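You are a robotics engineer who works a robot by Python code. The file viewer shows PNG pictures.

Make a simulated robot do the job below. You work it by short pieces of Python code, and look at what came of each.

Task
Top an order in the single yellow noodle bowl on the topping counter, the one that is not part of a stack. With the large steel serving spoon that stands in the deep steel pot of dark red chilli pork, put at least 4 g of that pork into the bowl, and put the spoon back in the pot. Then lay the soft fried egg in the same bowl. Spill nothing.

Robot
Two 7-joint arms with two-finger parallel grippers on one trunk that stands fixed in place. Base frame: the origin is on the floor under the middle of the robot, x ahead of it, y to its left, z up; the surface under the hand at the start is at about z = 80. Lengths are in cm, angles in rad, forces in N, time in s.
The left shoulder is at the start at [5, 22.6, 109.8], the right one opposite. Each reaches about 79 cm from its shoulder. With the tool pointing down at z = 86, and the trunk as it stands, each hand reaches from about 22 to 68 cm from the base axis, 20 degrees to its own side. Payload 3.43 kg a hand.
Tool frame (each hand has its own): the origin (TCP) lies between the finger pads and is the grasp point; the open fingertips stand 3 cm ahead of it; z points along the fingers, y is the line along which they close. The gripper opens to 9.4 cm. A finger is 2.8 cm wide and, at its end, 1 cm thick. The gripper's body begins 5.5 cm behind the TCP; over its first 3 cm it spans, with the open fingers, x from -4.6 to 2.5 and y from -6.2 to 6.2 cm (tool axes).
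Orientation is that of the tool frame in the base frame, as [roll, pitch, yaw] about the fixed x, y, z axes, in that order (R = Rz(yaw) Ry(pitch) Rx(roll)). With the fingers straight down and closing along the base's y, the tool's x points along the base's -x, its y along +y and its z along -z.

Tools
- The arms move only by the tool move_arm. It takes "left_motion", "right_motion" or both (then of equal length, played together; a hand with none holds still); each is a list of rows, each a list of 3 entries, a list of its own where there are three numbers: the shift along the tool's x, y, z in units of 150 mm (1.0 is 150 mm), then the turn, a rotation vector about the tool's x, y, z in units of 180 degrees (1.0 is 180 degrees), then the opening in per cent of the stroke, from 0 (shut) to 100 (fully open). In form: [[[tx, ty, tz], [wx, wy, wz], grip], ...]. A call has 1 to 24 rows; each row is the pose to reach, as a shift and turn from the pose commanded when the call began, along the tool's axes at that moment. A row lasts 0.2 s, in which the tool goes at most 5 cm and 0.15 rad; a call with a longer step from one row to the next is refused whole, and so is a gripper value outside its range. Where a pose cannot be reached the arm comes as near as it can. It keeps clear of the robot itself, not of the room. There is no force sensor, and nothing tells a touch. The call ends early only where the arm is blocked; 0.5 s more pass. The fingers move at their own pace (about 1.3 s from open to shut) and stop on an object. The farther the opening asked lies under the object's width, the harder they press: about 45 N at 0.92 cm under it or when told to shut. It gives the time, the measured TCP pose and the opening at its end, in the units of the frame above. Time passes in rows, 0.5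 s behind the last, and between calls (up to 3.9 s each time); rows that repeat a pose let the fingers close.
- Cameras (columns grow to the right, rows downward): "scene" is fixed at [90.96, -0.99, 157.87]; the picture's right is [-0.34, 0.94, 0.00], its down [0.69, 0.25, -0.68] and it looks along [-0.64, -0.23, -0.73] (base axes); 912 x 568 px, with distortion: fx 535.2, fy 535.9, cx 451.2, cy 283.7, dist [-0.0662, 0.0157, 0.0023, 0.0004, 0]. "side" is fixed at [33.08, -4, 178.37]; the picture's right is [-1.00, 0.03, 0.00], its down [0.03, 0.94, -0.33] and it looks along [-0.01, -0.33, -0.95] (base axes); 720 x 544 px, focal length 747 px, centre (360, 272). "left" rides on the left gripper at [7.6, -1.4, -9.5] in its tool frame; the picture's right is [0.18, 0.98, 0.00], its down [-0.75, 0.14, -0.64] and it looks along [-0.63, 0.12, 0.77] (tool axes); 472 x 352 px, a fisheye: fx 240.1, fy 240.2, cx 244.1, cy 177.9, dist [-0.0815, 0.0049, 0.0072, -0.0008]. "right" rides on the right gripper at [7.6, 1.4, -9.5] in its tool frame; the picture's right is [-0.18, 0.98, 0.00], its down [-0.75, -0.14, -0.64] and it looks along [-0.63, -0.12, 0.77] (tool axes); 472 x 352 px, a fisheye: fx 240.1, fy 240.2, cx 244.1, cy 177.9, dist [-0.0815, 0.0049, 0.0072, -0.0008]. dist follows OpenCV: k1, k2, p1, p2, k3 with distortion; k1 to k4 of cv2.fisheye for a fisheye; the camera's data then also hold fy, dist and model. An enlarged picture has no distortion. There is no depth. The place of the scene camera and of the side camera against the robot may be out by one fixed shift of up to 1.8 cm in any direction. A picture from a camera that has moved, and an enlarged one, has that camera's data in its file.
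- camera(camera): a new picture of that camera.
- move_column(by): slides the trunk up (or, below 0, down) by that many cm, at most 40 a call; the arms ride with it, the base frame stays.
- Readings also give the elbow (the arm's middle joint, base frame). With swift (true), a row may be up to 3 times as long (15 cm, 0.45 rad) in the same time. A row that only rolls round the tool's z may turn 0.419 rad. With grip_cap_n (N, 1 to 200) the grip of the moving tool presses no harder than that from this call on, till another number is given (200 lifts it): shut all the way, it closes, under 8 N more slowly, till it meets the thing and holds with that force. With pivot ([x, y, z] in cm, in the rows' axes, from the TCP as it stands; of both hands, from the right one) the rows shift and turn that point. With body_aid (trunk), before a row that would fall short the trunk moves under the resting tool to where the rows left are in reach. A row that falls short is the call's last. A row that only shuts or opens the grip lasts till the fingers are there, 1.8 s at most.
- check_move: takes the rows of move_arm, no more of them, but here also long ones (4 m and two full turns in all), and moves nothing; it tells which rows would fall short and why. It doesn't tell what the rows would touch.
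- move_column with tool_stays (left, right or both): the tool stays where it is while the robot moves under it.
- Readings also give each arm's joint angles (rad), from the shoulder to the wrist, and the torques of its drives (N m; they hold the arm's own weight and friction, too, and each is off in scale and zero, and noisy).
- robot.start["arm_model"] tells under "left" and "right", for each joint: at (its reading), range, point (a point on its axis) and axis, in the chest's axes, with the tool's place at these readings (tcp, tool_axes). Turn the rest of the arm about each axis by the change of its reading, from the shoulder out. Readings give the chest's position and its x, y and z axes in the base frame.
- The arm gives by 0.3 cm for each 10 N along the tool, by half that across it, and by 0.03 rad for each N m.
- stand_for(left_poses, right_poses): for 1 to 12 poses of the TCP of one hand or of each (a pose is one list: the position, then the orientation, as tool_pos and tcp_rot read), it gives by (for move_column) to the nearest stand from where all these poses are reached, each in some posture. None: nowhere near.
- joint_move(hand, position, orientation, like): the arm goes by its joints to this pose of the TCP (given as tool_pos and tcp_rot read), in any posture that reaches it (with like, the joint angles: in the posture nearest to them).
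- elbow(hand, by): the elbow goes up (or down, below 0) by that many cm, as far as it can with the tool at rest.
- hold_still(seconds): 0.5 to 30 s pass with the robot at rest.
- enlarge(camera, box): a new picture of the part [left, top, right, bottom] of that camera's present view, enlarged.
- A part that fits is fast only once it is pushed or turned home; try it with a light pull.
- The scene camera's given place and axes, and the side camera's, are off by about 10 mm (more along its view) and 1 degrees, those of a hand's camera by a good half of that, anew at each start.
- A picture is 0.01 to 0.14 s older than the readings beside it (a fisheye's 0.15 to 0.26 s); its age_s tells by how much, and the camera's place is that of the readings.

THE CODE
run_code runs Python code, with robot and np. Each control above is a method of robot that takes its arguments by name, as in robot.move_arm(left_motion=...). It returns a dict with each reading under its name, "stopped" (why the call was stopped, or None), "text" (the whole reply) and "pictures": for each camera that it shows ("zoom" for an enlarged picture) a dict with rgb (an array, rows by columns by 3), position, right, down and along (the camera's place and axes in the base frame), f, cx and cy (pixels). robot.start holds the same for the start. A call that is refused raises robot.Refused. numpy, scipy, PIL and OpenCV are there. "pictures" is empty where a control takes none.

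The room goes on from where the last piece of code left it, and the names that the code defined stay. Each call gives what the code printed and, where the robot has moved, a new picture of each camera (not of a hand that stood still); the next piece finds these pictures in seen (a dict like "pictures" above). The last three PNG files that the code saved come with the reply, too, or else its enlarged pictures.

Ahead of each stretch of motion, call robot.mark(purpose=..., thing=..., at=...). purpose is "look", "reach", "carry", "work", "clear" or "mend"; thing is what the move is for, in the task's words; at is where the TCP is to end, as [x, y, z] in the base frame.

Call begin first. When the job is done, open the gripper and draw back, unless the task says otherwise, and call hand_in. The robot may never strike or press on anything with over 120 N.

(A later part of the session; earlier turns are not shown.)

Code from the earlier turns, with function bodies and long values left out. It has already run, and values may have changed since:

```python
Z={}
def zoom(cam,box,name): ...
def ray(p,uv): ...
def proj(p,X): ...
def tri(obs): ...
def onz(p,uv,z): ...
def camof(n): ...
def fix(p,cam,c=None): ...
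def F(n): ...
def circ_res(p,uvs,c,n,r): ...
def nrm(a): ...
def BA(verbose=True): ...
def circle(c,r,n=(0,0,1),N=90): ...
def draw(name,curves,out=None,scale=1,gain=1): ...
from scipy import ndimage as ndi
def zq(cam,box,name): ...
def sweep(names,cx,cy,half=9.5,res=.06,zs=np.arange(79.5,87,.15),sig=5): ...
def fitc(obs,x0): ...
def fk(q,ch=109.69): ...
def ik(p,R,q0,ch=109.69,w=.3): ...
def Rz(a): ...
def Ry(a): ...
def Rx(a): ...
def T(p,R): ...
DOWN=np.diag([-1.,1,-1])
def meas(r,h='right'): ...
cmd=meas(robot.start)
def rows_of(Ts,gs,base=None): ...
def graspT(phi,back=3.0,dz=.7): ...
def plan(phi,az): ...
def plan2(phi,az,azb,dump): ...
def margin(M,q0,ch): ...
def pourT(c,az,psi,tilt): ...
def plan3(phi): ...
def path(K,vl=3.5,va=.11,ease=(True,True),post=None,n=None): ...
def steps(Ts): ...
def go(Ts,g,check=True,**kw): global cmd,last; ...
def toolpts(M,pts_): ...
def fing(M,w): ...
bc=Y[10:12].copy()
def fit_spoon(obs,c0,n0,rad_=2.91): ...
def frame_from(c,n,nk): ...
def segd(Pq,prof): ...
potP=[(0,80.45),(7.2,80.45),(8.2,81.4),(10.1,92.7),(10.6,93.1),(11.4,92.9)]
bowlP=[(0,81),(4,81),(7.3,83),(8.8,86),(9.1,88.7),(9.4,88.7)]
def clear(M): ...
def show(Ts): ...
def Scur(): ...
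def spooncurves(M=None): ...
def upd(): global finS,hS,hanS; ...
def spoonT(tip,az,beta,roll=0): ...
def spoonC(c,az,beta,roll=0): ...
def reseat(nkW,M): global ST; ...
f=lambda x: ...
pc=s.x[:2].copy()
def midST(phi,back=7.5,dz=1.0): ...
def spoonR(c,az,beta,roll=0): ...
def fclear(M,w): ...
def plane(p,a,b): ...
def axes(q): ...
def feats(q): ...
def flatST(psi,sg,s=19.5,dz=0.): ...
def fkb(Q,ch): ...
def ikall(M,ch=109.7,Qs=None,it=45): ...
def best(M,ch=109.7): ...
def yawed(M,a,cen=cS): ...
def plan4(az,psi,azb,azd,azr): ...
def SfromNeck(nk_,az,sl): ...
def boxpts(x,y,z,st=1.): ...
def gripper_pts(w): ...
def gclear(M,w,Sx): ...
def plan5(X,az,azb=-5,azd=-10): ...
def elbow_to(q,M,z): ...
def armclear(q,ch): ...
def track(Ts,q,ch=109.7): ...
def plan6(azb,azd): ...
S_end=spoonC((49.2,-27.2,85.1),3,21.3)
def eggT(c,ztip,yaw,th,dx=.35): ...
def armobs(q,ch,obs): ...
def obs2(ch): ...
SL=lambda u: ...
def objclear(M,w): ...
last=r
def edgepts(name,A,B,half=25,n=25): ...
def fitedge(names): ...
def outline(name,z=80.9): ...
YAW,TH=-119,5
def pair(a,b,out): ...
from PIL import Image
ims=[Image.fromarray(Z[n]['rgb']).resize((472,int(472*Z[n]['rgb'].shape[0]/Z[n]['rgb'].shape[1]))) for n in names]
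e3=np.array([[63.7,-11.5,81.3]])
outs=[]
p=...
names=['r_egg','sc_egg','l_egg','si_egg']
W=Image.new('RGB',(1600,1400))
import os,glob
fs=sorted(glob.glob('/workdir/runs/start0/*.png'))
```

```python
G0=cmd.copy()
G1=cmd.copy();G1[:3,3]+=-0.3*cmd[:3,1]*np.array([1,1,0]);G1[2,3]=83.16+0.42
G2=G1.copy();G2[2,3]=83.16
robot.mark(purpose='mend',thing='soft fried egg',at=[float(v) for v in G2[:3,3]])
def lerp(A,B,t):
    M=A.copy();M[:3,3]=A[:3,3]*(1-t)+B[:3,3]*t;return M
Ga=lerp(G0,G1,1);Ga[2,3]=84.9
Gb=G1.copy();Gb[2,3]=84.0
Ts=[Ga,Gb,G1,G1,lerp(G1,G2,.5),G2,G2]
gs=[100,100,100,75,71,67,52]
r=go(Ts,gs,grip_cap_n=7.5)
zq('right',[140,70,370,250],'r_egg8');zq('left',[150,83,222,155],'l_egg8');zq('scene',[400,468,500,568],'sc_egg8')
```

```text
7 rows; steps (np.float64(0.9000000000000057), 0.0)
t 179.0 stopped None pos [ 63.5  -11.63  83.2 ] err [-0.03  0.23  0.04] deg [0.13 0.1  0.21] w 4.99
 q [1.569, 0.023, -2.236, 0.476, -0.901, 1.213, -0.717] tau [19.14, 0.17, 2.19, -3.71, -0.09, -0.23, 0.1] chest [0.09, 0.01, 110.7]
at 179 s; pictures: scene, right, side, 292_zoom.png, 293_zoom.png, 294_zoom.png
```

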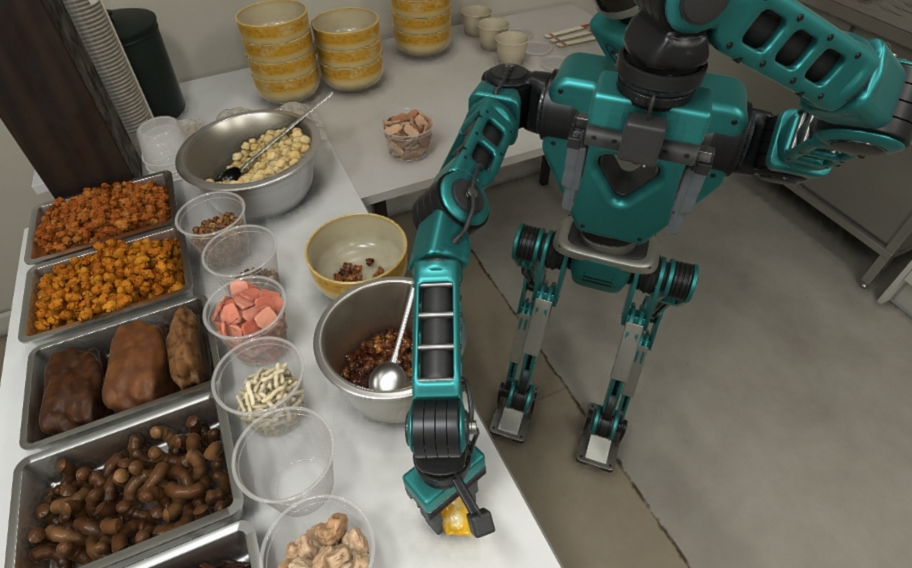

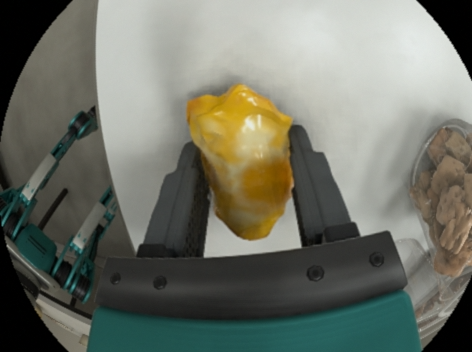

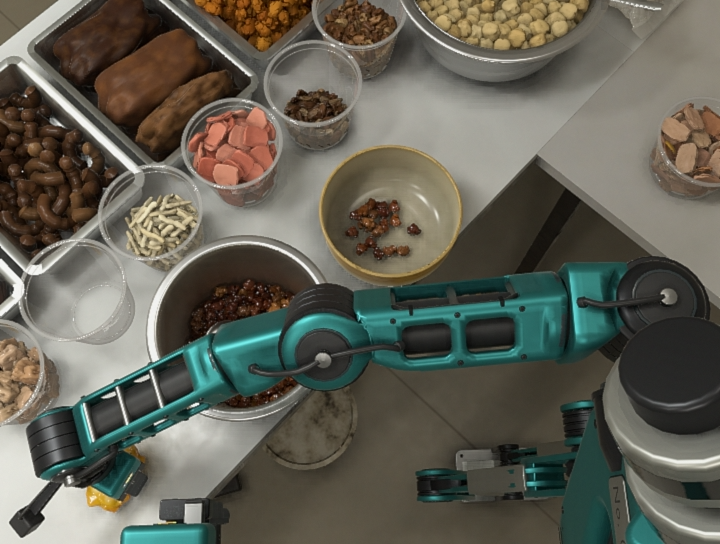

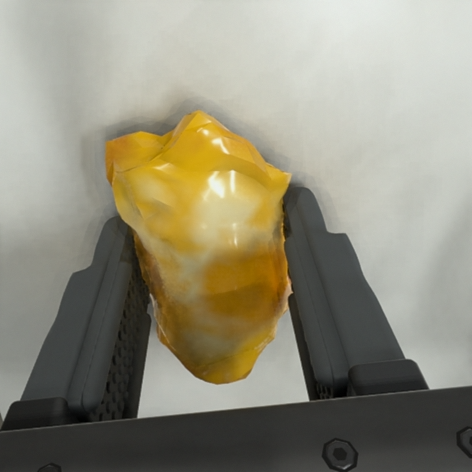

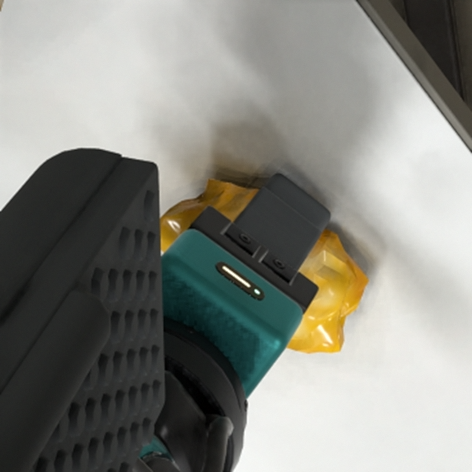

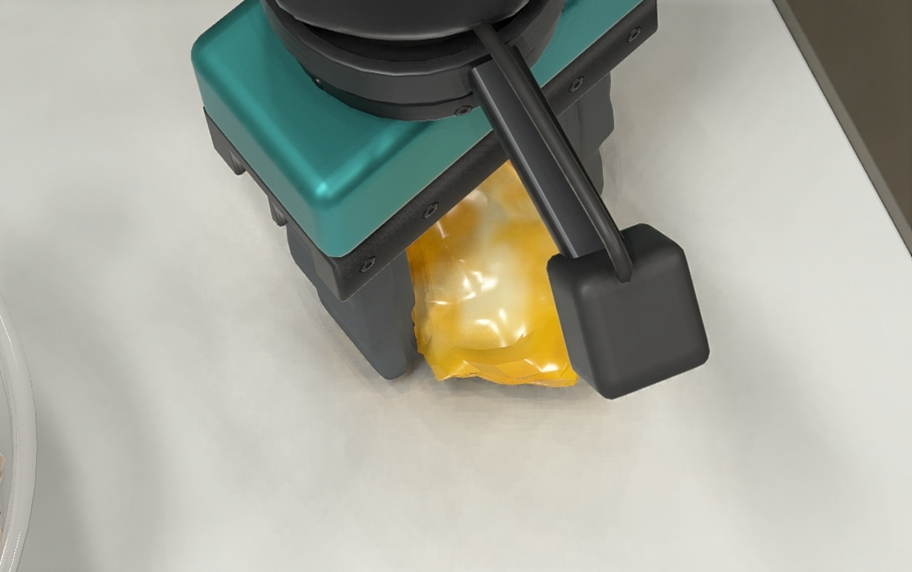

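```python
def up(M,dz):
    M=M.copy();M[2,3]+=dz;return M
robot.mark(purpose='carry',thing='soft fried egg',at=[float(v) for v in up(G2,4)[:3,3]])
Ts=[G2]+[up(G2,d) for d in (.3,1.0,2.0,3.0,3.7,4.0)]
r=go(Ts,46)
zq('right',[140,70,370,250],'r_egg9');zq('left',[150,83,222,155],'l_egg9');zq('scene',[400,468,500,568],'sc_egg9')
```

```text
7 rows; steps (np.float64(1.0), 0.0)
t 181.8 stopped None pos [ 63.47 -11.65  87.11] err [-0.06  0.21 -0.05] deg [-0.29  0.1   0.27] w 4.27
 q [1.658, 0.056, -2.224, 0.559, -0.904, 1.251, -0.682] tau [17.94, -0.26, 2.76, -4.39, 0.03, -0.14, 0.01] chest [0.09, 0.01, 110.7]
at 182 s; pictures: scene, right, side, 298_zoom.png, 299_zoom.png, 300_zoom.png
```

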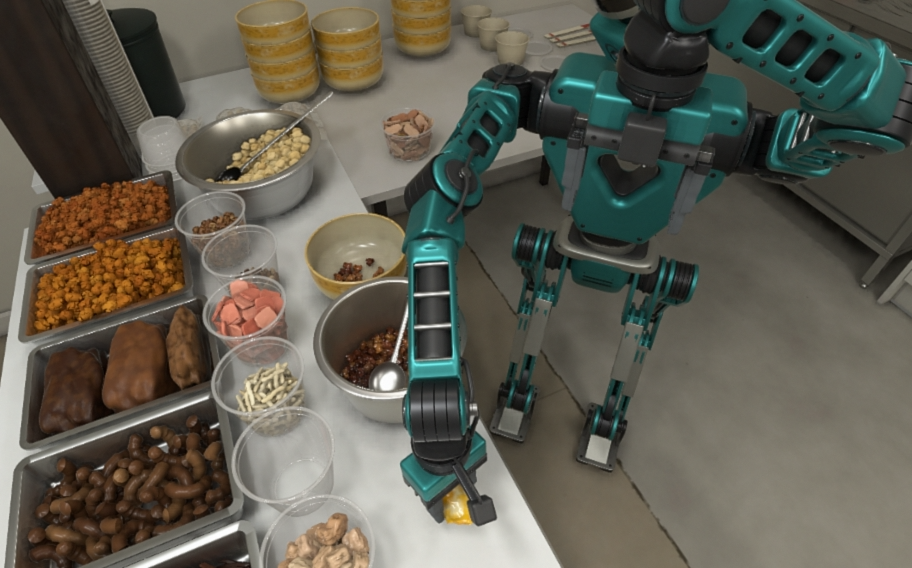

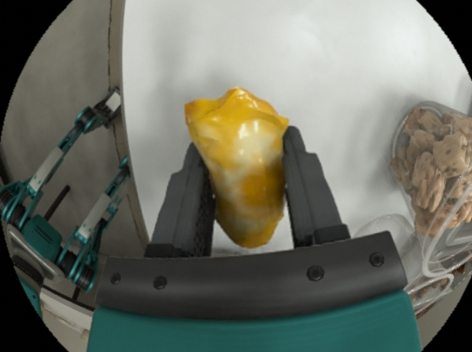

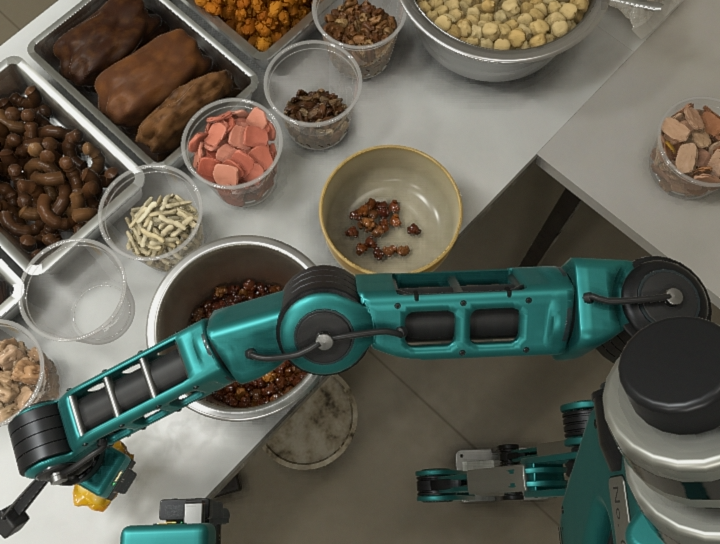

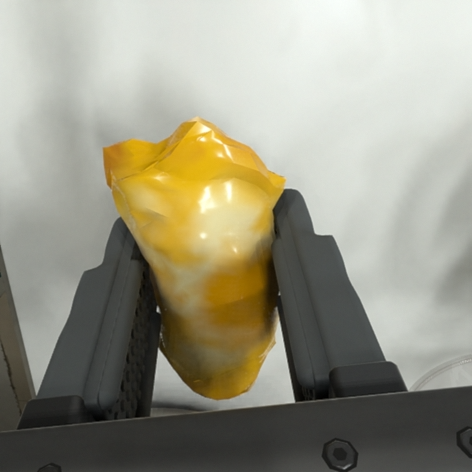

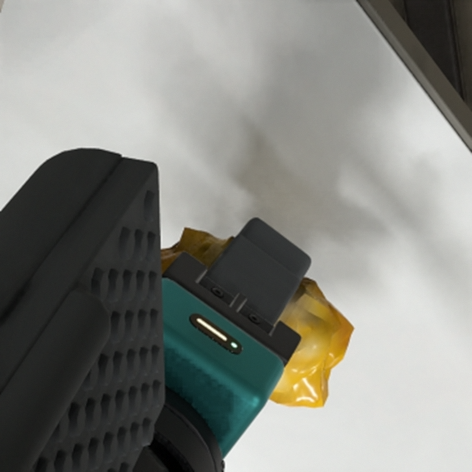

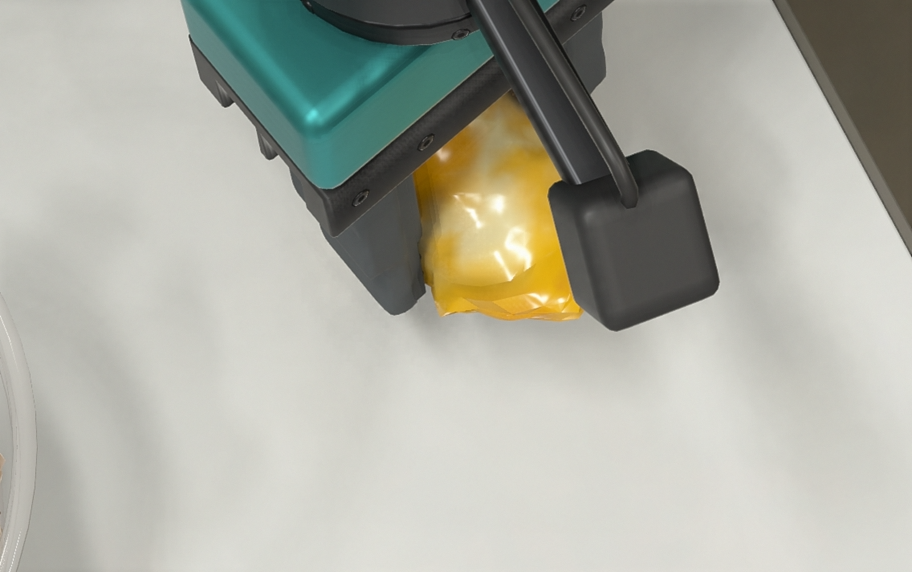

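```python
q0=np.array(last['right_joint angles']);CH=last['chest position'][2]
print(bc,bowlP,potP)
def carry(yaw,zt=83.6,tgt=None,th=3):
    tgt=bc if tgt is None else tgt
    E=eggT(tgt,zt,yaw,th,0)
    def at(x,y,z,f):
        return T([x,y,z],Rz(YAW+(yaw-YAW)*f)@DOWN@Ry(TH+(th-TH)*f))
    K=[cmd.copy(),at(62.5,-12.5,95,.03),at(57.5,-18,101,.18),at(47,-29,102.5,.5),at(36.5,-39,101.5,.8),at(E[0,3]+1.5,E[1,3]+.8,97,.97),up(E,6)]
    return K,E
for yaw in (-119,-140,-160,-175):
    K,E=carry(yaw)
    Ts=path(K,vl=3.4,va=.1)
    tr=track(Ts+[up(E,3),E],q0,CH)
    ao=np.array([armobs(q,CH,obs2(CH)) for q,e,el in tr]);gc=np.array([gclear(M,4.3,S_end) for M in Ts+[E]])
    print(yaw,len(Ts),'err',max(np.max(e) for q,e,el in tr),'arm',ao.min(0),'grip',gc.min(0),'open',gclear(E,9.4,S_end),'elbow',tr[-1][2],'q',tr[-1][0])
    print(robot.check_move(right_motion=rows_of(Ts,[46]*len(Ts)))['text'][:300])
```

```text
[ 27.58 -43.5 ] [(0, 81), (4, 81), (7.3, 83), (8.8, 86), (9.1, 88.7), (9.4, 88.7)] [(0, 80.45), (7.2, 80.45), (8.2, 81.4), (10.1, 92.7), (10.6, 93.1), (11.4, 92.9)]
-119 20 err 0.0009385146976909415 arm [ 7.89  6.3   5.68 10.59] grip [7.08 4.43 2.48] open [7.08 4.43 1.23] elbow [ -1.5  -51.92 105.92] q [ 2.07  1.89 -2.15  2.17 -1.72  1.53 -0.74]
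every row is in reach
-140 20 err 0.0008592383005990538 arm [ 7.89  6.3   5.68 10.59] grip [7.61 4.77 2.48] open [9.4  4.77 1.23] elbow [ -1.78 -51.8  105.58] q [ 2.09  1.91 -2.16  2.18 -1.74  1.54 -0.37]
every row is in reach
-160 20 err 0.0008436165920425094 arm [ 7.89  6.3   5.68 10.58] grip [7.55 5.25 2.48] open [9.96 5.58 1.23] elbow [ -1.89 -51.76 105.49] q [ 2.09  1.91 -2.16  2.2  -1.76  1.54 -0.01]
every row is in reach
-175 20 err 0.0008692976655870799 arm [ 7.89  6.3   5.68 10.57] grip [7.44 5.3  2.48] open [10.02  7.11  1.23] elbow [ -1.87 -51.78 105.58] q [ 2.08  1.91 -2.16  2.21 -1.78  1.53  0.26]
every row is in reach
at 184 s; pictures: scene, side
```

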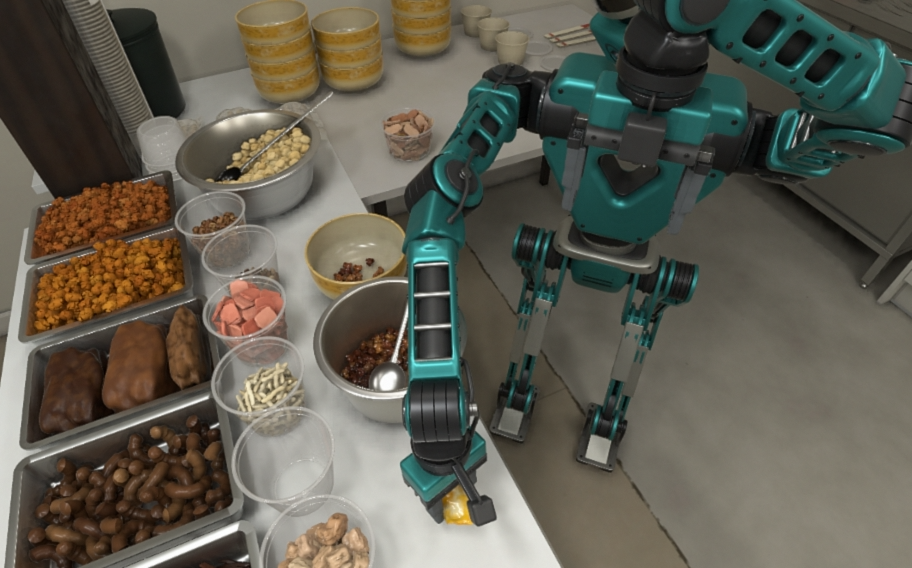

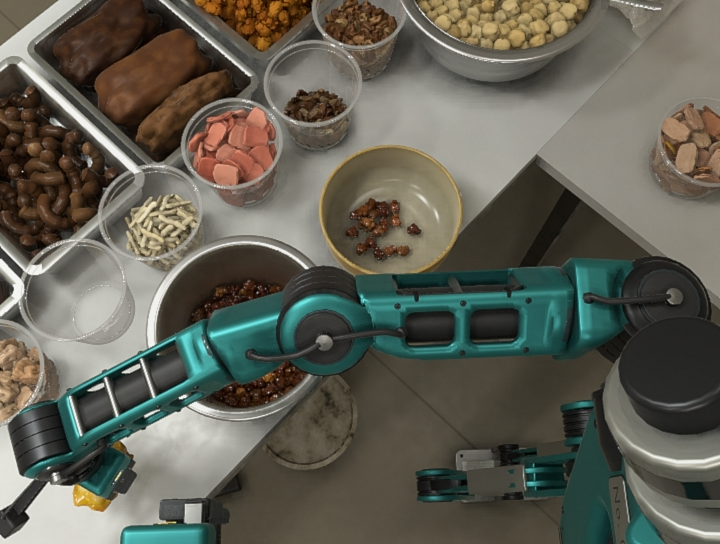

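```python
zq('right',[140,70,370,250],'r_egg10')
def emask(n):
    im=Z[n]['rgb'].astype(int);return ndi.binary_opening((im[...,0]-im[...,2])>45)
a,b=emask('r_egg9'),emask('r_egg10')
print('iou',(a&b).sum()/(a|b).sum(),ndi.center_of_mass(a),ndi.center_of_mass(b))
assert (a&b).sum()/(a|b).sum()>.95
K,E=carry(-140,zt=84.6)
K[-1]=up(E,5.5);K.append(E)
Ts=path(K,vl=3.4,va=.1)
print(len(Ts));print(np.array([M[:3,3] for M in Ts]))
tr=track(Ts,q0,CH)
print(np.array([armobs(q,CH,obs2(CH)) for q,e,el in tr]).min(0),np.array([gclear(M,4.3,S_end) for M in Ts]).min(0),np.array([objclear(M,4.3) for M in Ts]).min(0))
eggp=np.array([(4.8*np.cos(t),3.2*np.sin(t),z) for t in np.linspace(0,6.28,24) for z in (1,3.3)])
ec_=np.array([[segd(np.c_[np.linalg.norm(toolpts(M,eggp)[:,:2]-cc,axis=1),toolpts(M,eggp)[:,2]],pr).min() for cc,pr in((pc,potP),(bc,bowlP))] for M in Ts]);print(ec_.min(0))
assert ec_.min()>1.8 and len(Ts)<=24
robot.mark(purpose='carry',thing='soft fried egg',at=[float(v) for v in E[:3,3]])
r=go(Ts,46)
zq('right',[110,40,400,280],'r_egg11');zq('side',[305,135,475,300],'si_egg11');zq('scene',[300,195,420,305],'sc_egg11')
```

```text
iou 0.973656943703099 (np.float64(243.8454444267769), np.float64(203.75474638257273)) (np.float64(242.2114662252499), np.float64(203.75176672821036))
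22
[[ 63.5  -11.88  88.47]
 [ 63.26 -12.02  91.11]
 [ 62.7  -12.37  94.19]
 [ 61.75 -13.21  96.81]
 [ 59.97 -15.21  99.25]
 [ 57.9  -17.56 100.84]
 [ 55.88 -19.74 101.44]
 [ 53.68 -22.09 101.9 ]
 [ 51.35 -24.55 102.24]
 [ 48.97 -27.   102.44]
 [ 46.63 -29.38 102.5 ]
 [ 44.3  -31.81 102.42]
 [ 41.95 -34.27 102.24]
 [ 39.56 -36.59 101.96]
 [ 37.12 -38.58 101.6 ]
 [ 34.44 -40.19 100.89]
 [ 31.54 -41.6   99.34]
 [ 29.21 -42.68  97.32]
 [ 27.71 -43.47  94.55]
 [ 27.46 -43.61  91.32]
 [ 27.46 -43.61  88.83]
 [ 27.46 -43.61  87.64]]
[ 7.88  6.29  6.32 10.56] [7.64 5.22 3.34] [5.58 9.8 ]
[3.62 2.25]
22 rows; steps (np.float64(3.6219313211995785), 0.026619321408273392)
t 188.8 stopped None pos [ 27.52 -43.32  87.75] err [0.06 0.29 0.11] deg [ 0.15 -0.02  0.01] w 4.36
 q [2.058, 1.895, -2.103, 2.196, -1.712, 1.555, -0.361] tau [2.88, -4.91, 5.98, 1.01, -0.06, -0.08, 0.08] chest [0.02, -0.11, 110.57]
at 189 s; pictures: scene, right, side, 310_zoom.png, 311_zoom.png, 312_zoom.png
```

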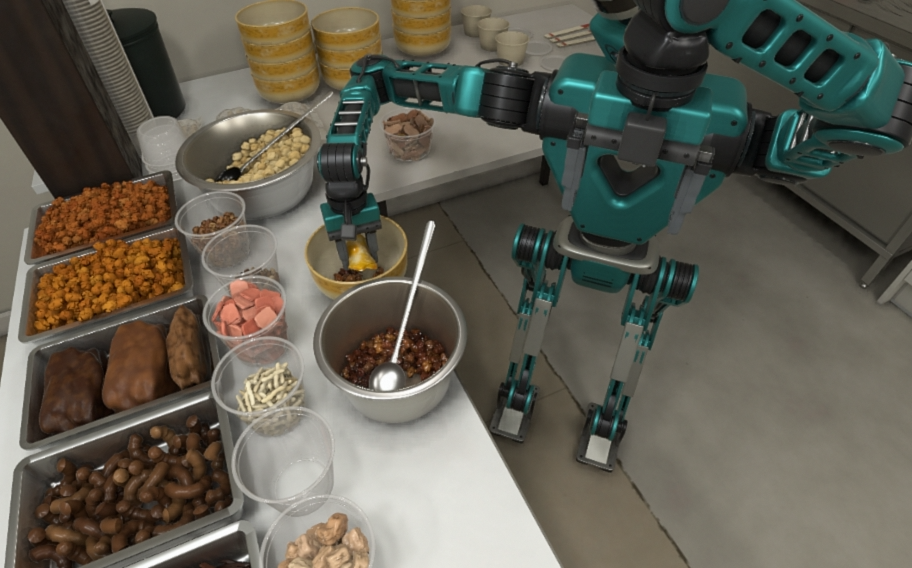

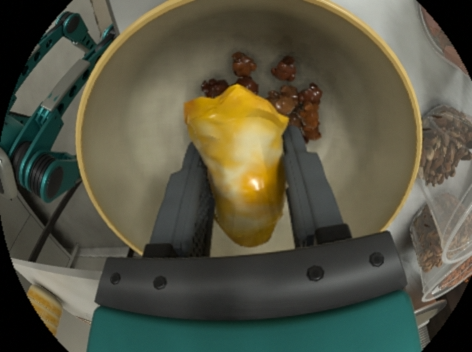

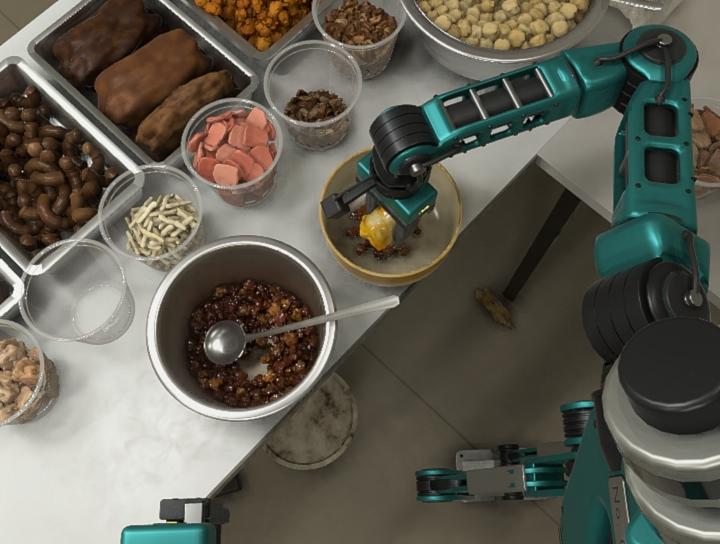

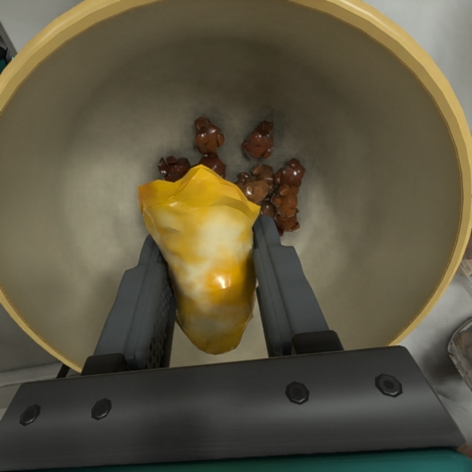

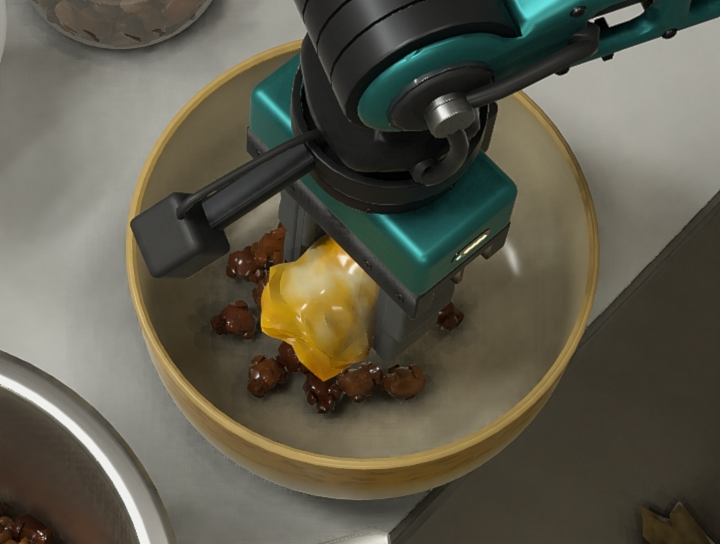

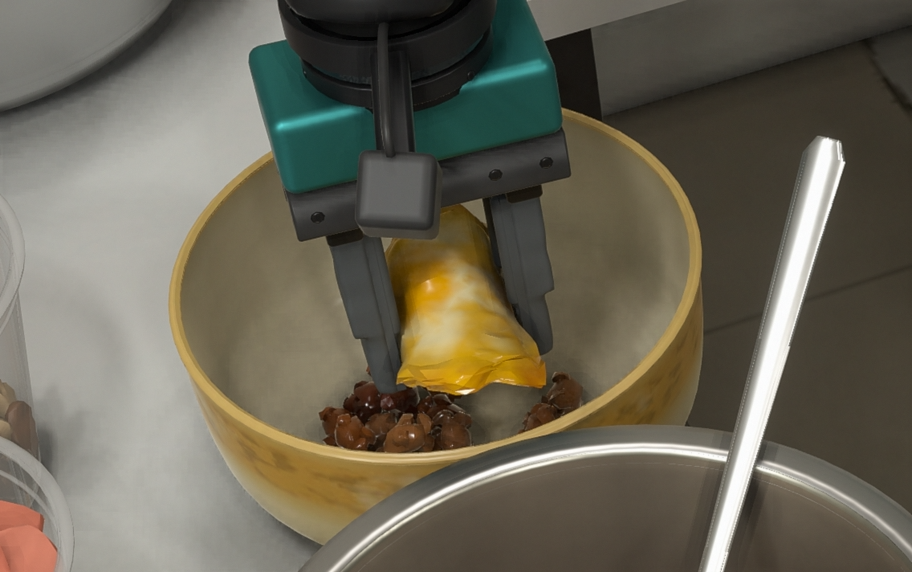

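```python
E0=cmd.copy();E1=up(E0,-1.2)
print(gclear(E1,9.4,S_end))
robot.mark(purpose='carry',thing='soft fried egg',at=[float(v) for v in E1[:3,3]])
Ts=[up(E0,-.4),up(E0,-.9),E1,E1,E1]
r=go(Ts,[46,46,46,70,100])
zq('right',[110,40,400,280],'r_egg12');zq('side',[305,135,475,300],'si_egg12');zq('scene',[300,195,420,305],'sc_egg12')
```

```text
[9.39 4.66 1.06]
5 rows; steps (np.float64(0.5), 0.0)
t 190.7 stopped None pos [ 27.5  -43.43  86.47] err [0.04 0.18 0.03] deg [ 0.15 -0.02  0.01] w 9.38
 q [2.087, 1.902, -2.173, 2.189, -1.745, 1.527, -0.365] tau [2.52, -5.12, 5.82, 0.81, -0.07, -0.13, 0.05] chest [0.05, 0.01, 110.85]
at 191 s; pictures: scene, right, side, 316_zoom.png, 317_zoom.png, 318_zoom.png
```

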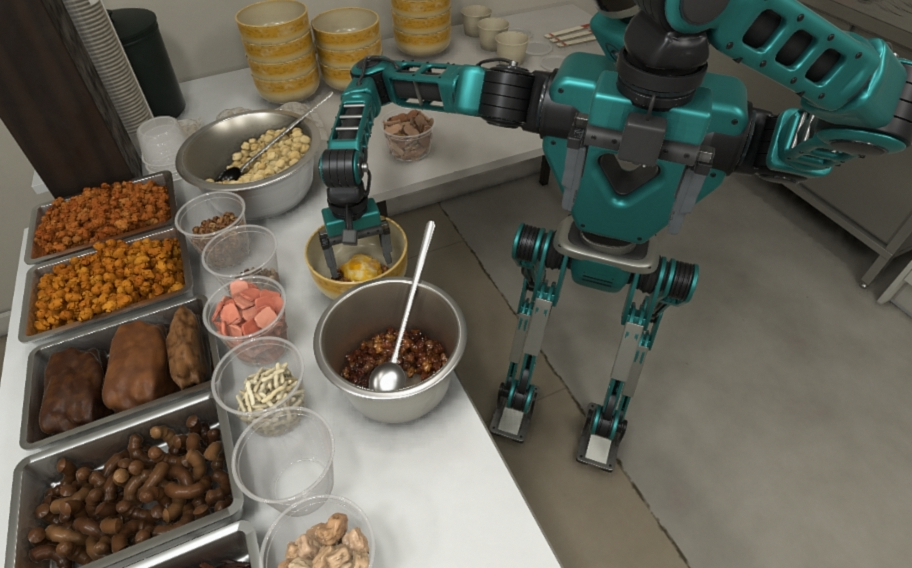

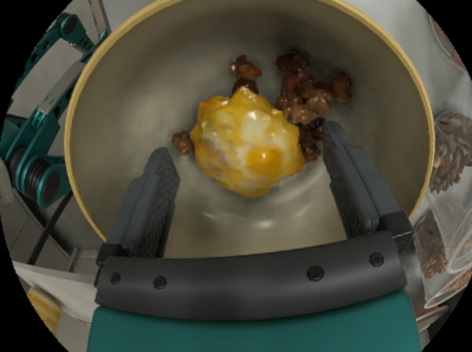

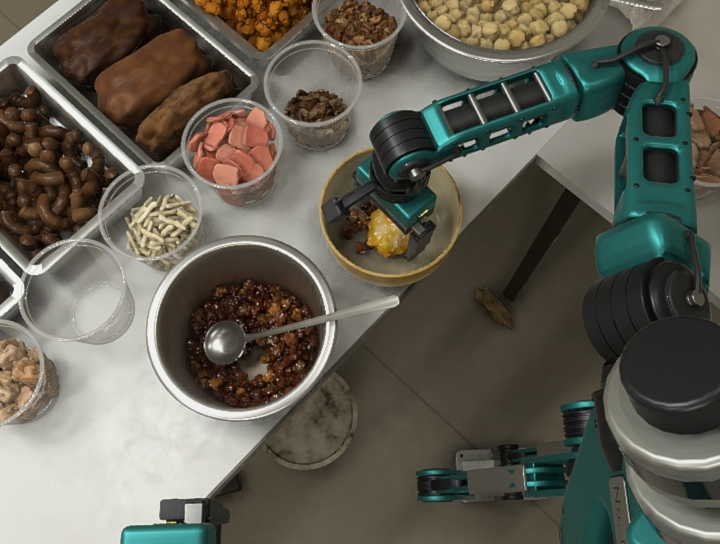

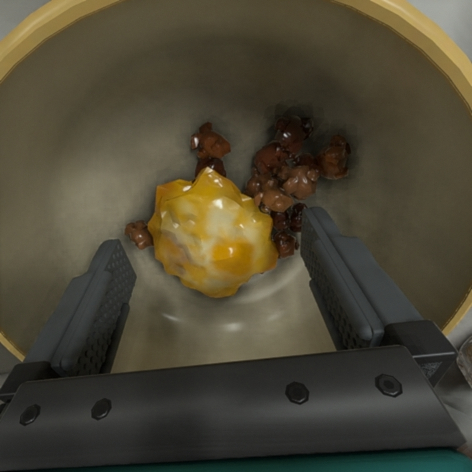

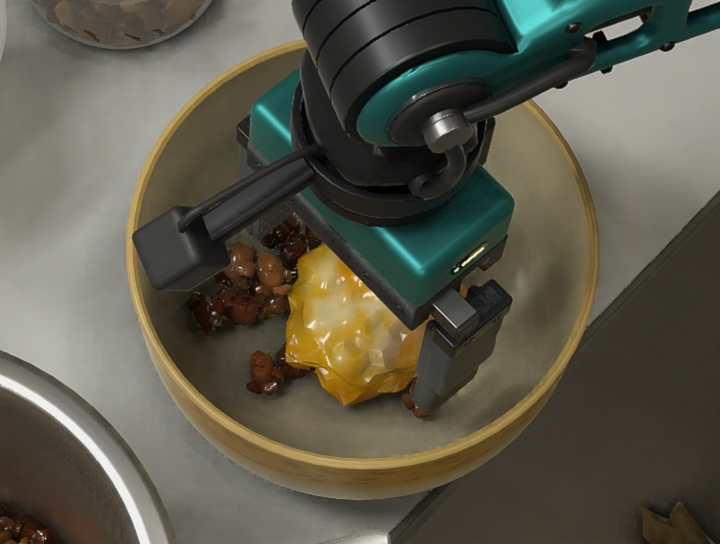

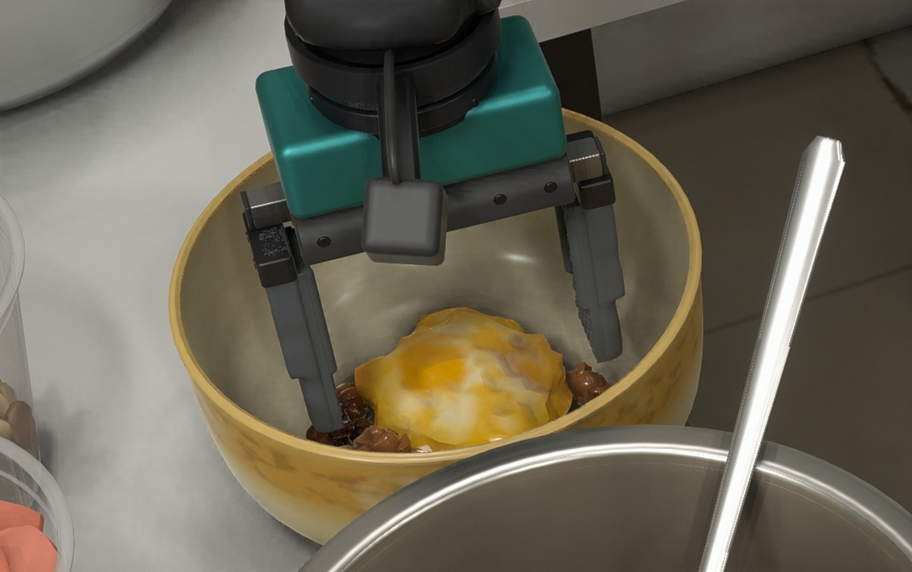

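```python
U=up(cmd,19)
Ts=path([cmd.copy(),U],vl=3.8)
tr=track(Ts,np.array(last['right_joint angles']),last['chest position'][2])
print(np.array([armobs(q,CH,obs2(CH)) for q,e,el in tr]).min(0),np.array([gclear(M,9.4,S_end) for M in Ts]).min(0))
robot.mark(purpose='clear',thing='soft fried egg',at=[float(v) for v in U[:3,3]])
r=go(Ts,100)
zq('right',[140,110,340,300],'r_end');zq('side',[305,135,475,300],'si_end');zq('scene',[290,190,490,430],'sc_end')
```

```text
[10.13  8.97  6.27 36.74] [9.48 5.49 2.02]
7 rows; steps (np.float64(3.6538461538461604), 9.837785738866124e-17)
t 193.2 stopped None pos [ 27.46 -43.28 105.56] err [-0.    0.33  0.12] deg [ 0.15 -0.02  0.01] w 9.38
 q [2.007, 1.719, -1.463, 2.094, -1.321, 2.016, -0.26] tau [3.7, -3.65, 4.46, -0.9, -0.11, -0.12, 0.02] chest [-0.08, -0.02, 111.04]
at 193 s; pictures: scene, right, side, 322_zoom.png, 323_zoom.png, 324_zoom.png
```

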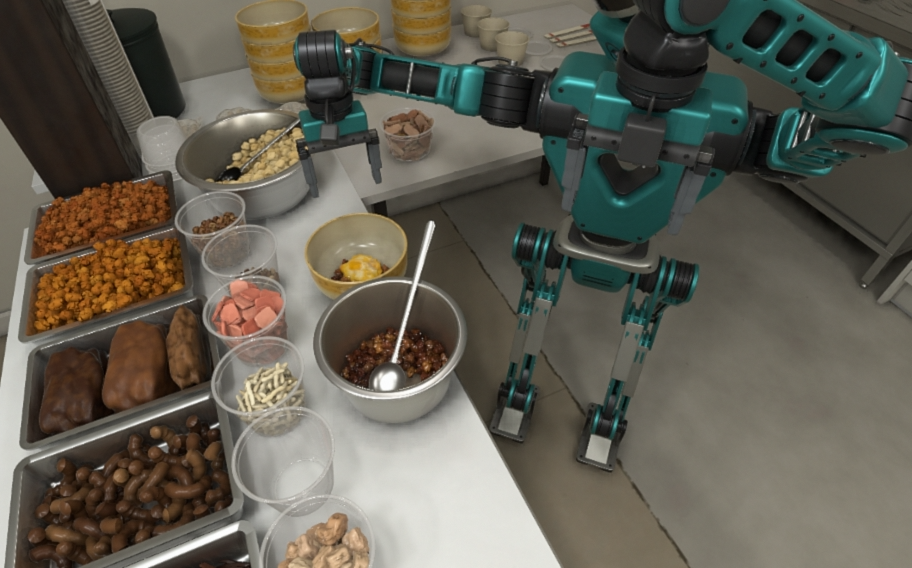

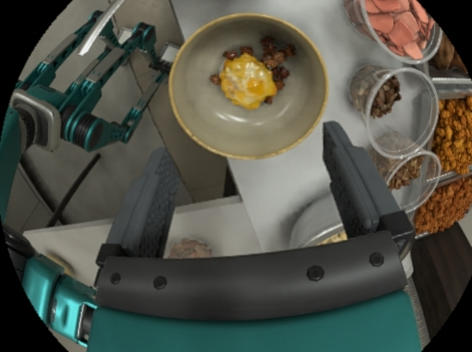

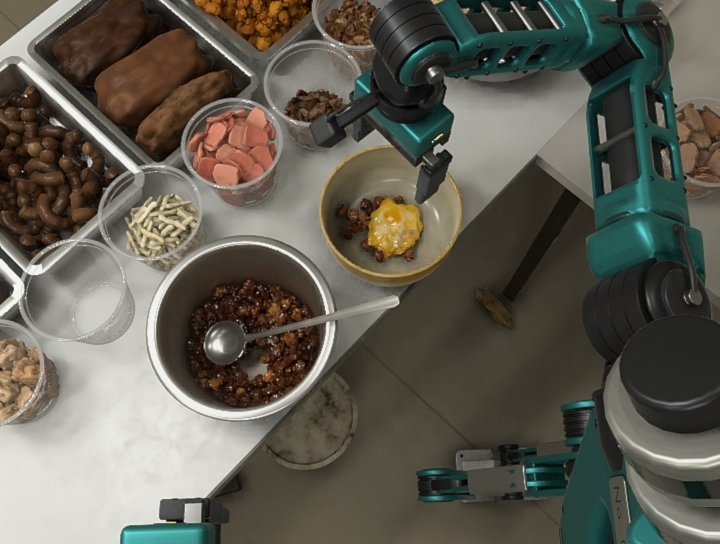

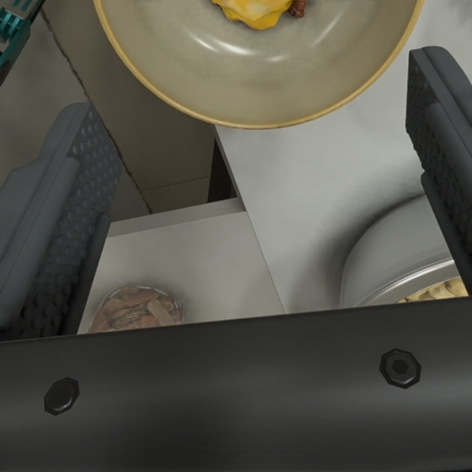

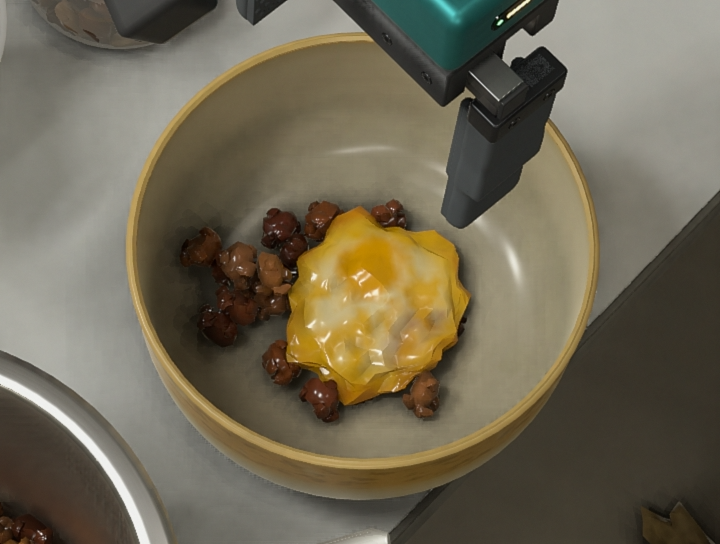

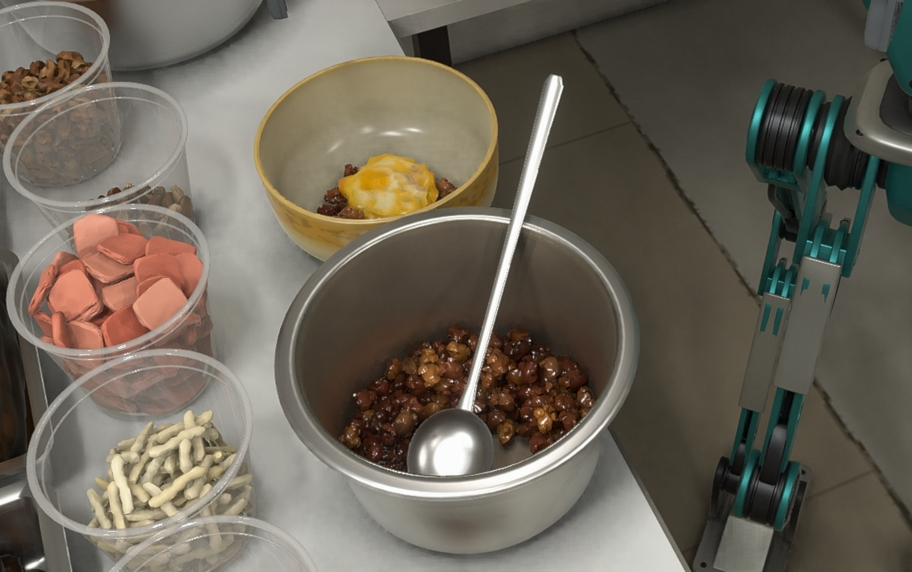

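```python
for cam in ('scene','side'):
    a=robot.start['pictures'][cam]['rgb'];b=robot.camera(camera=cam)['pictures'][cam]['rgb']
    W=Image.new('RGB',(a.shape[1]*2,a.shape[0]));W.paste(Image.fromarray(a),(0,0));W.paste(Image.fromarray(b),(a.shape[1],0));W.save(f'cmp_{cam}.png')
p=robot.enlarge(camera='right',box=[195,20,315,130])['pictures']['zoom']
Image.fromarray(p['rgb']).resize((800,800),Image.LANCZOS).save('end_bowl.png')
```

```text
at 193 s; pictures: cmp_scene.png, cmp_side.png, end_bowl.png
```

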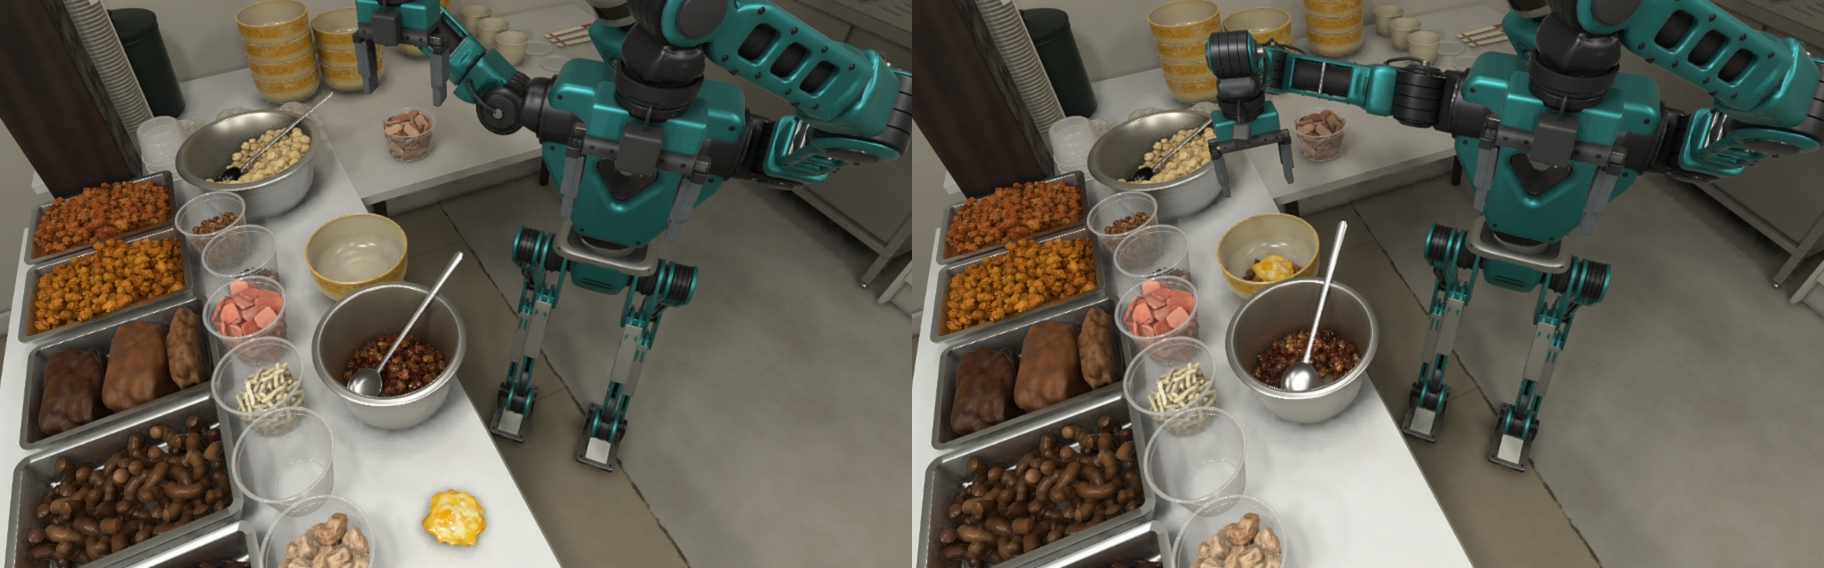

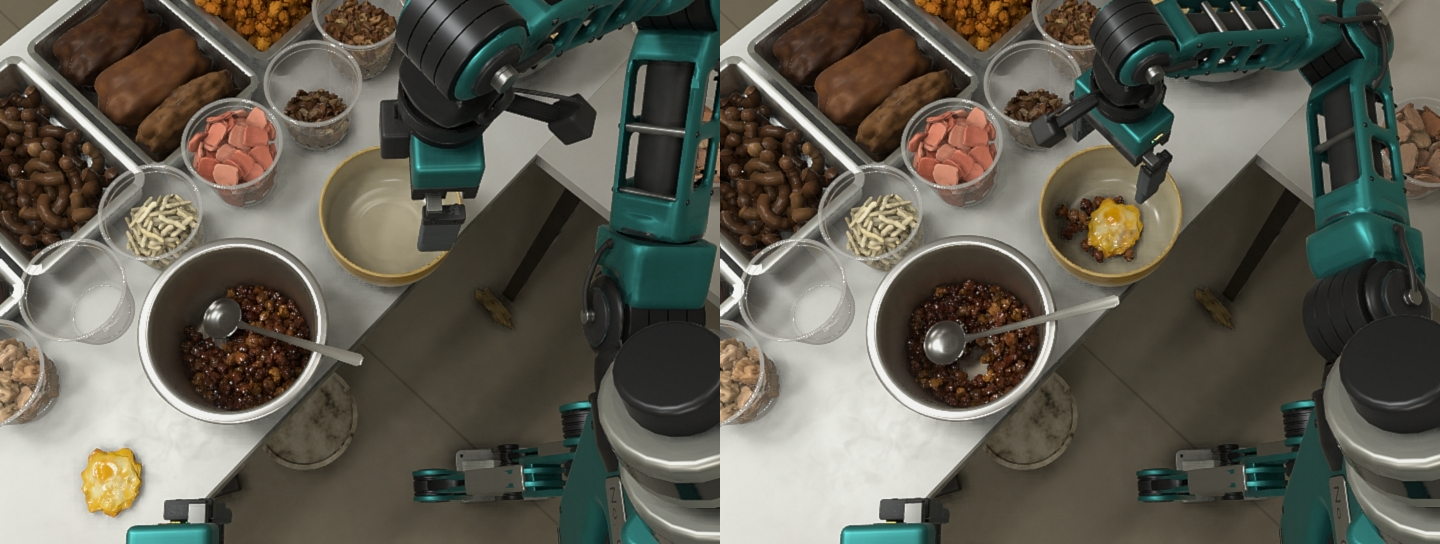

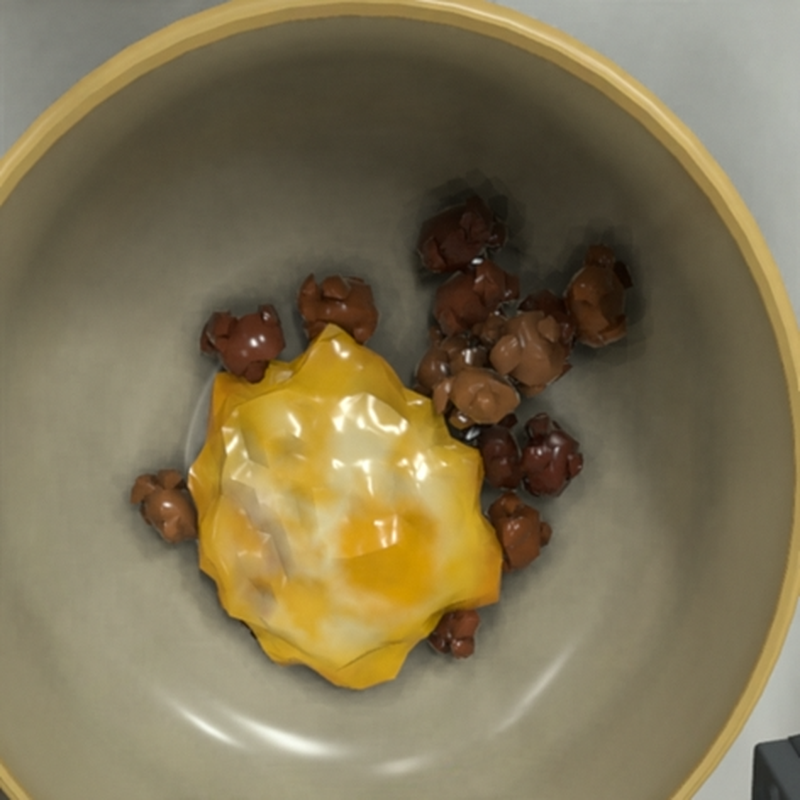

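Request:
hand_in()

```text
Handed in.
```

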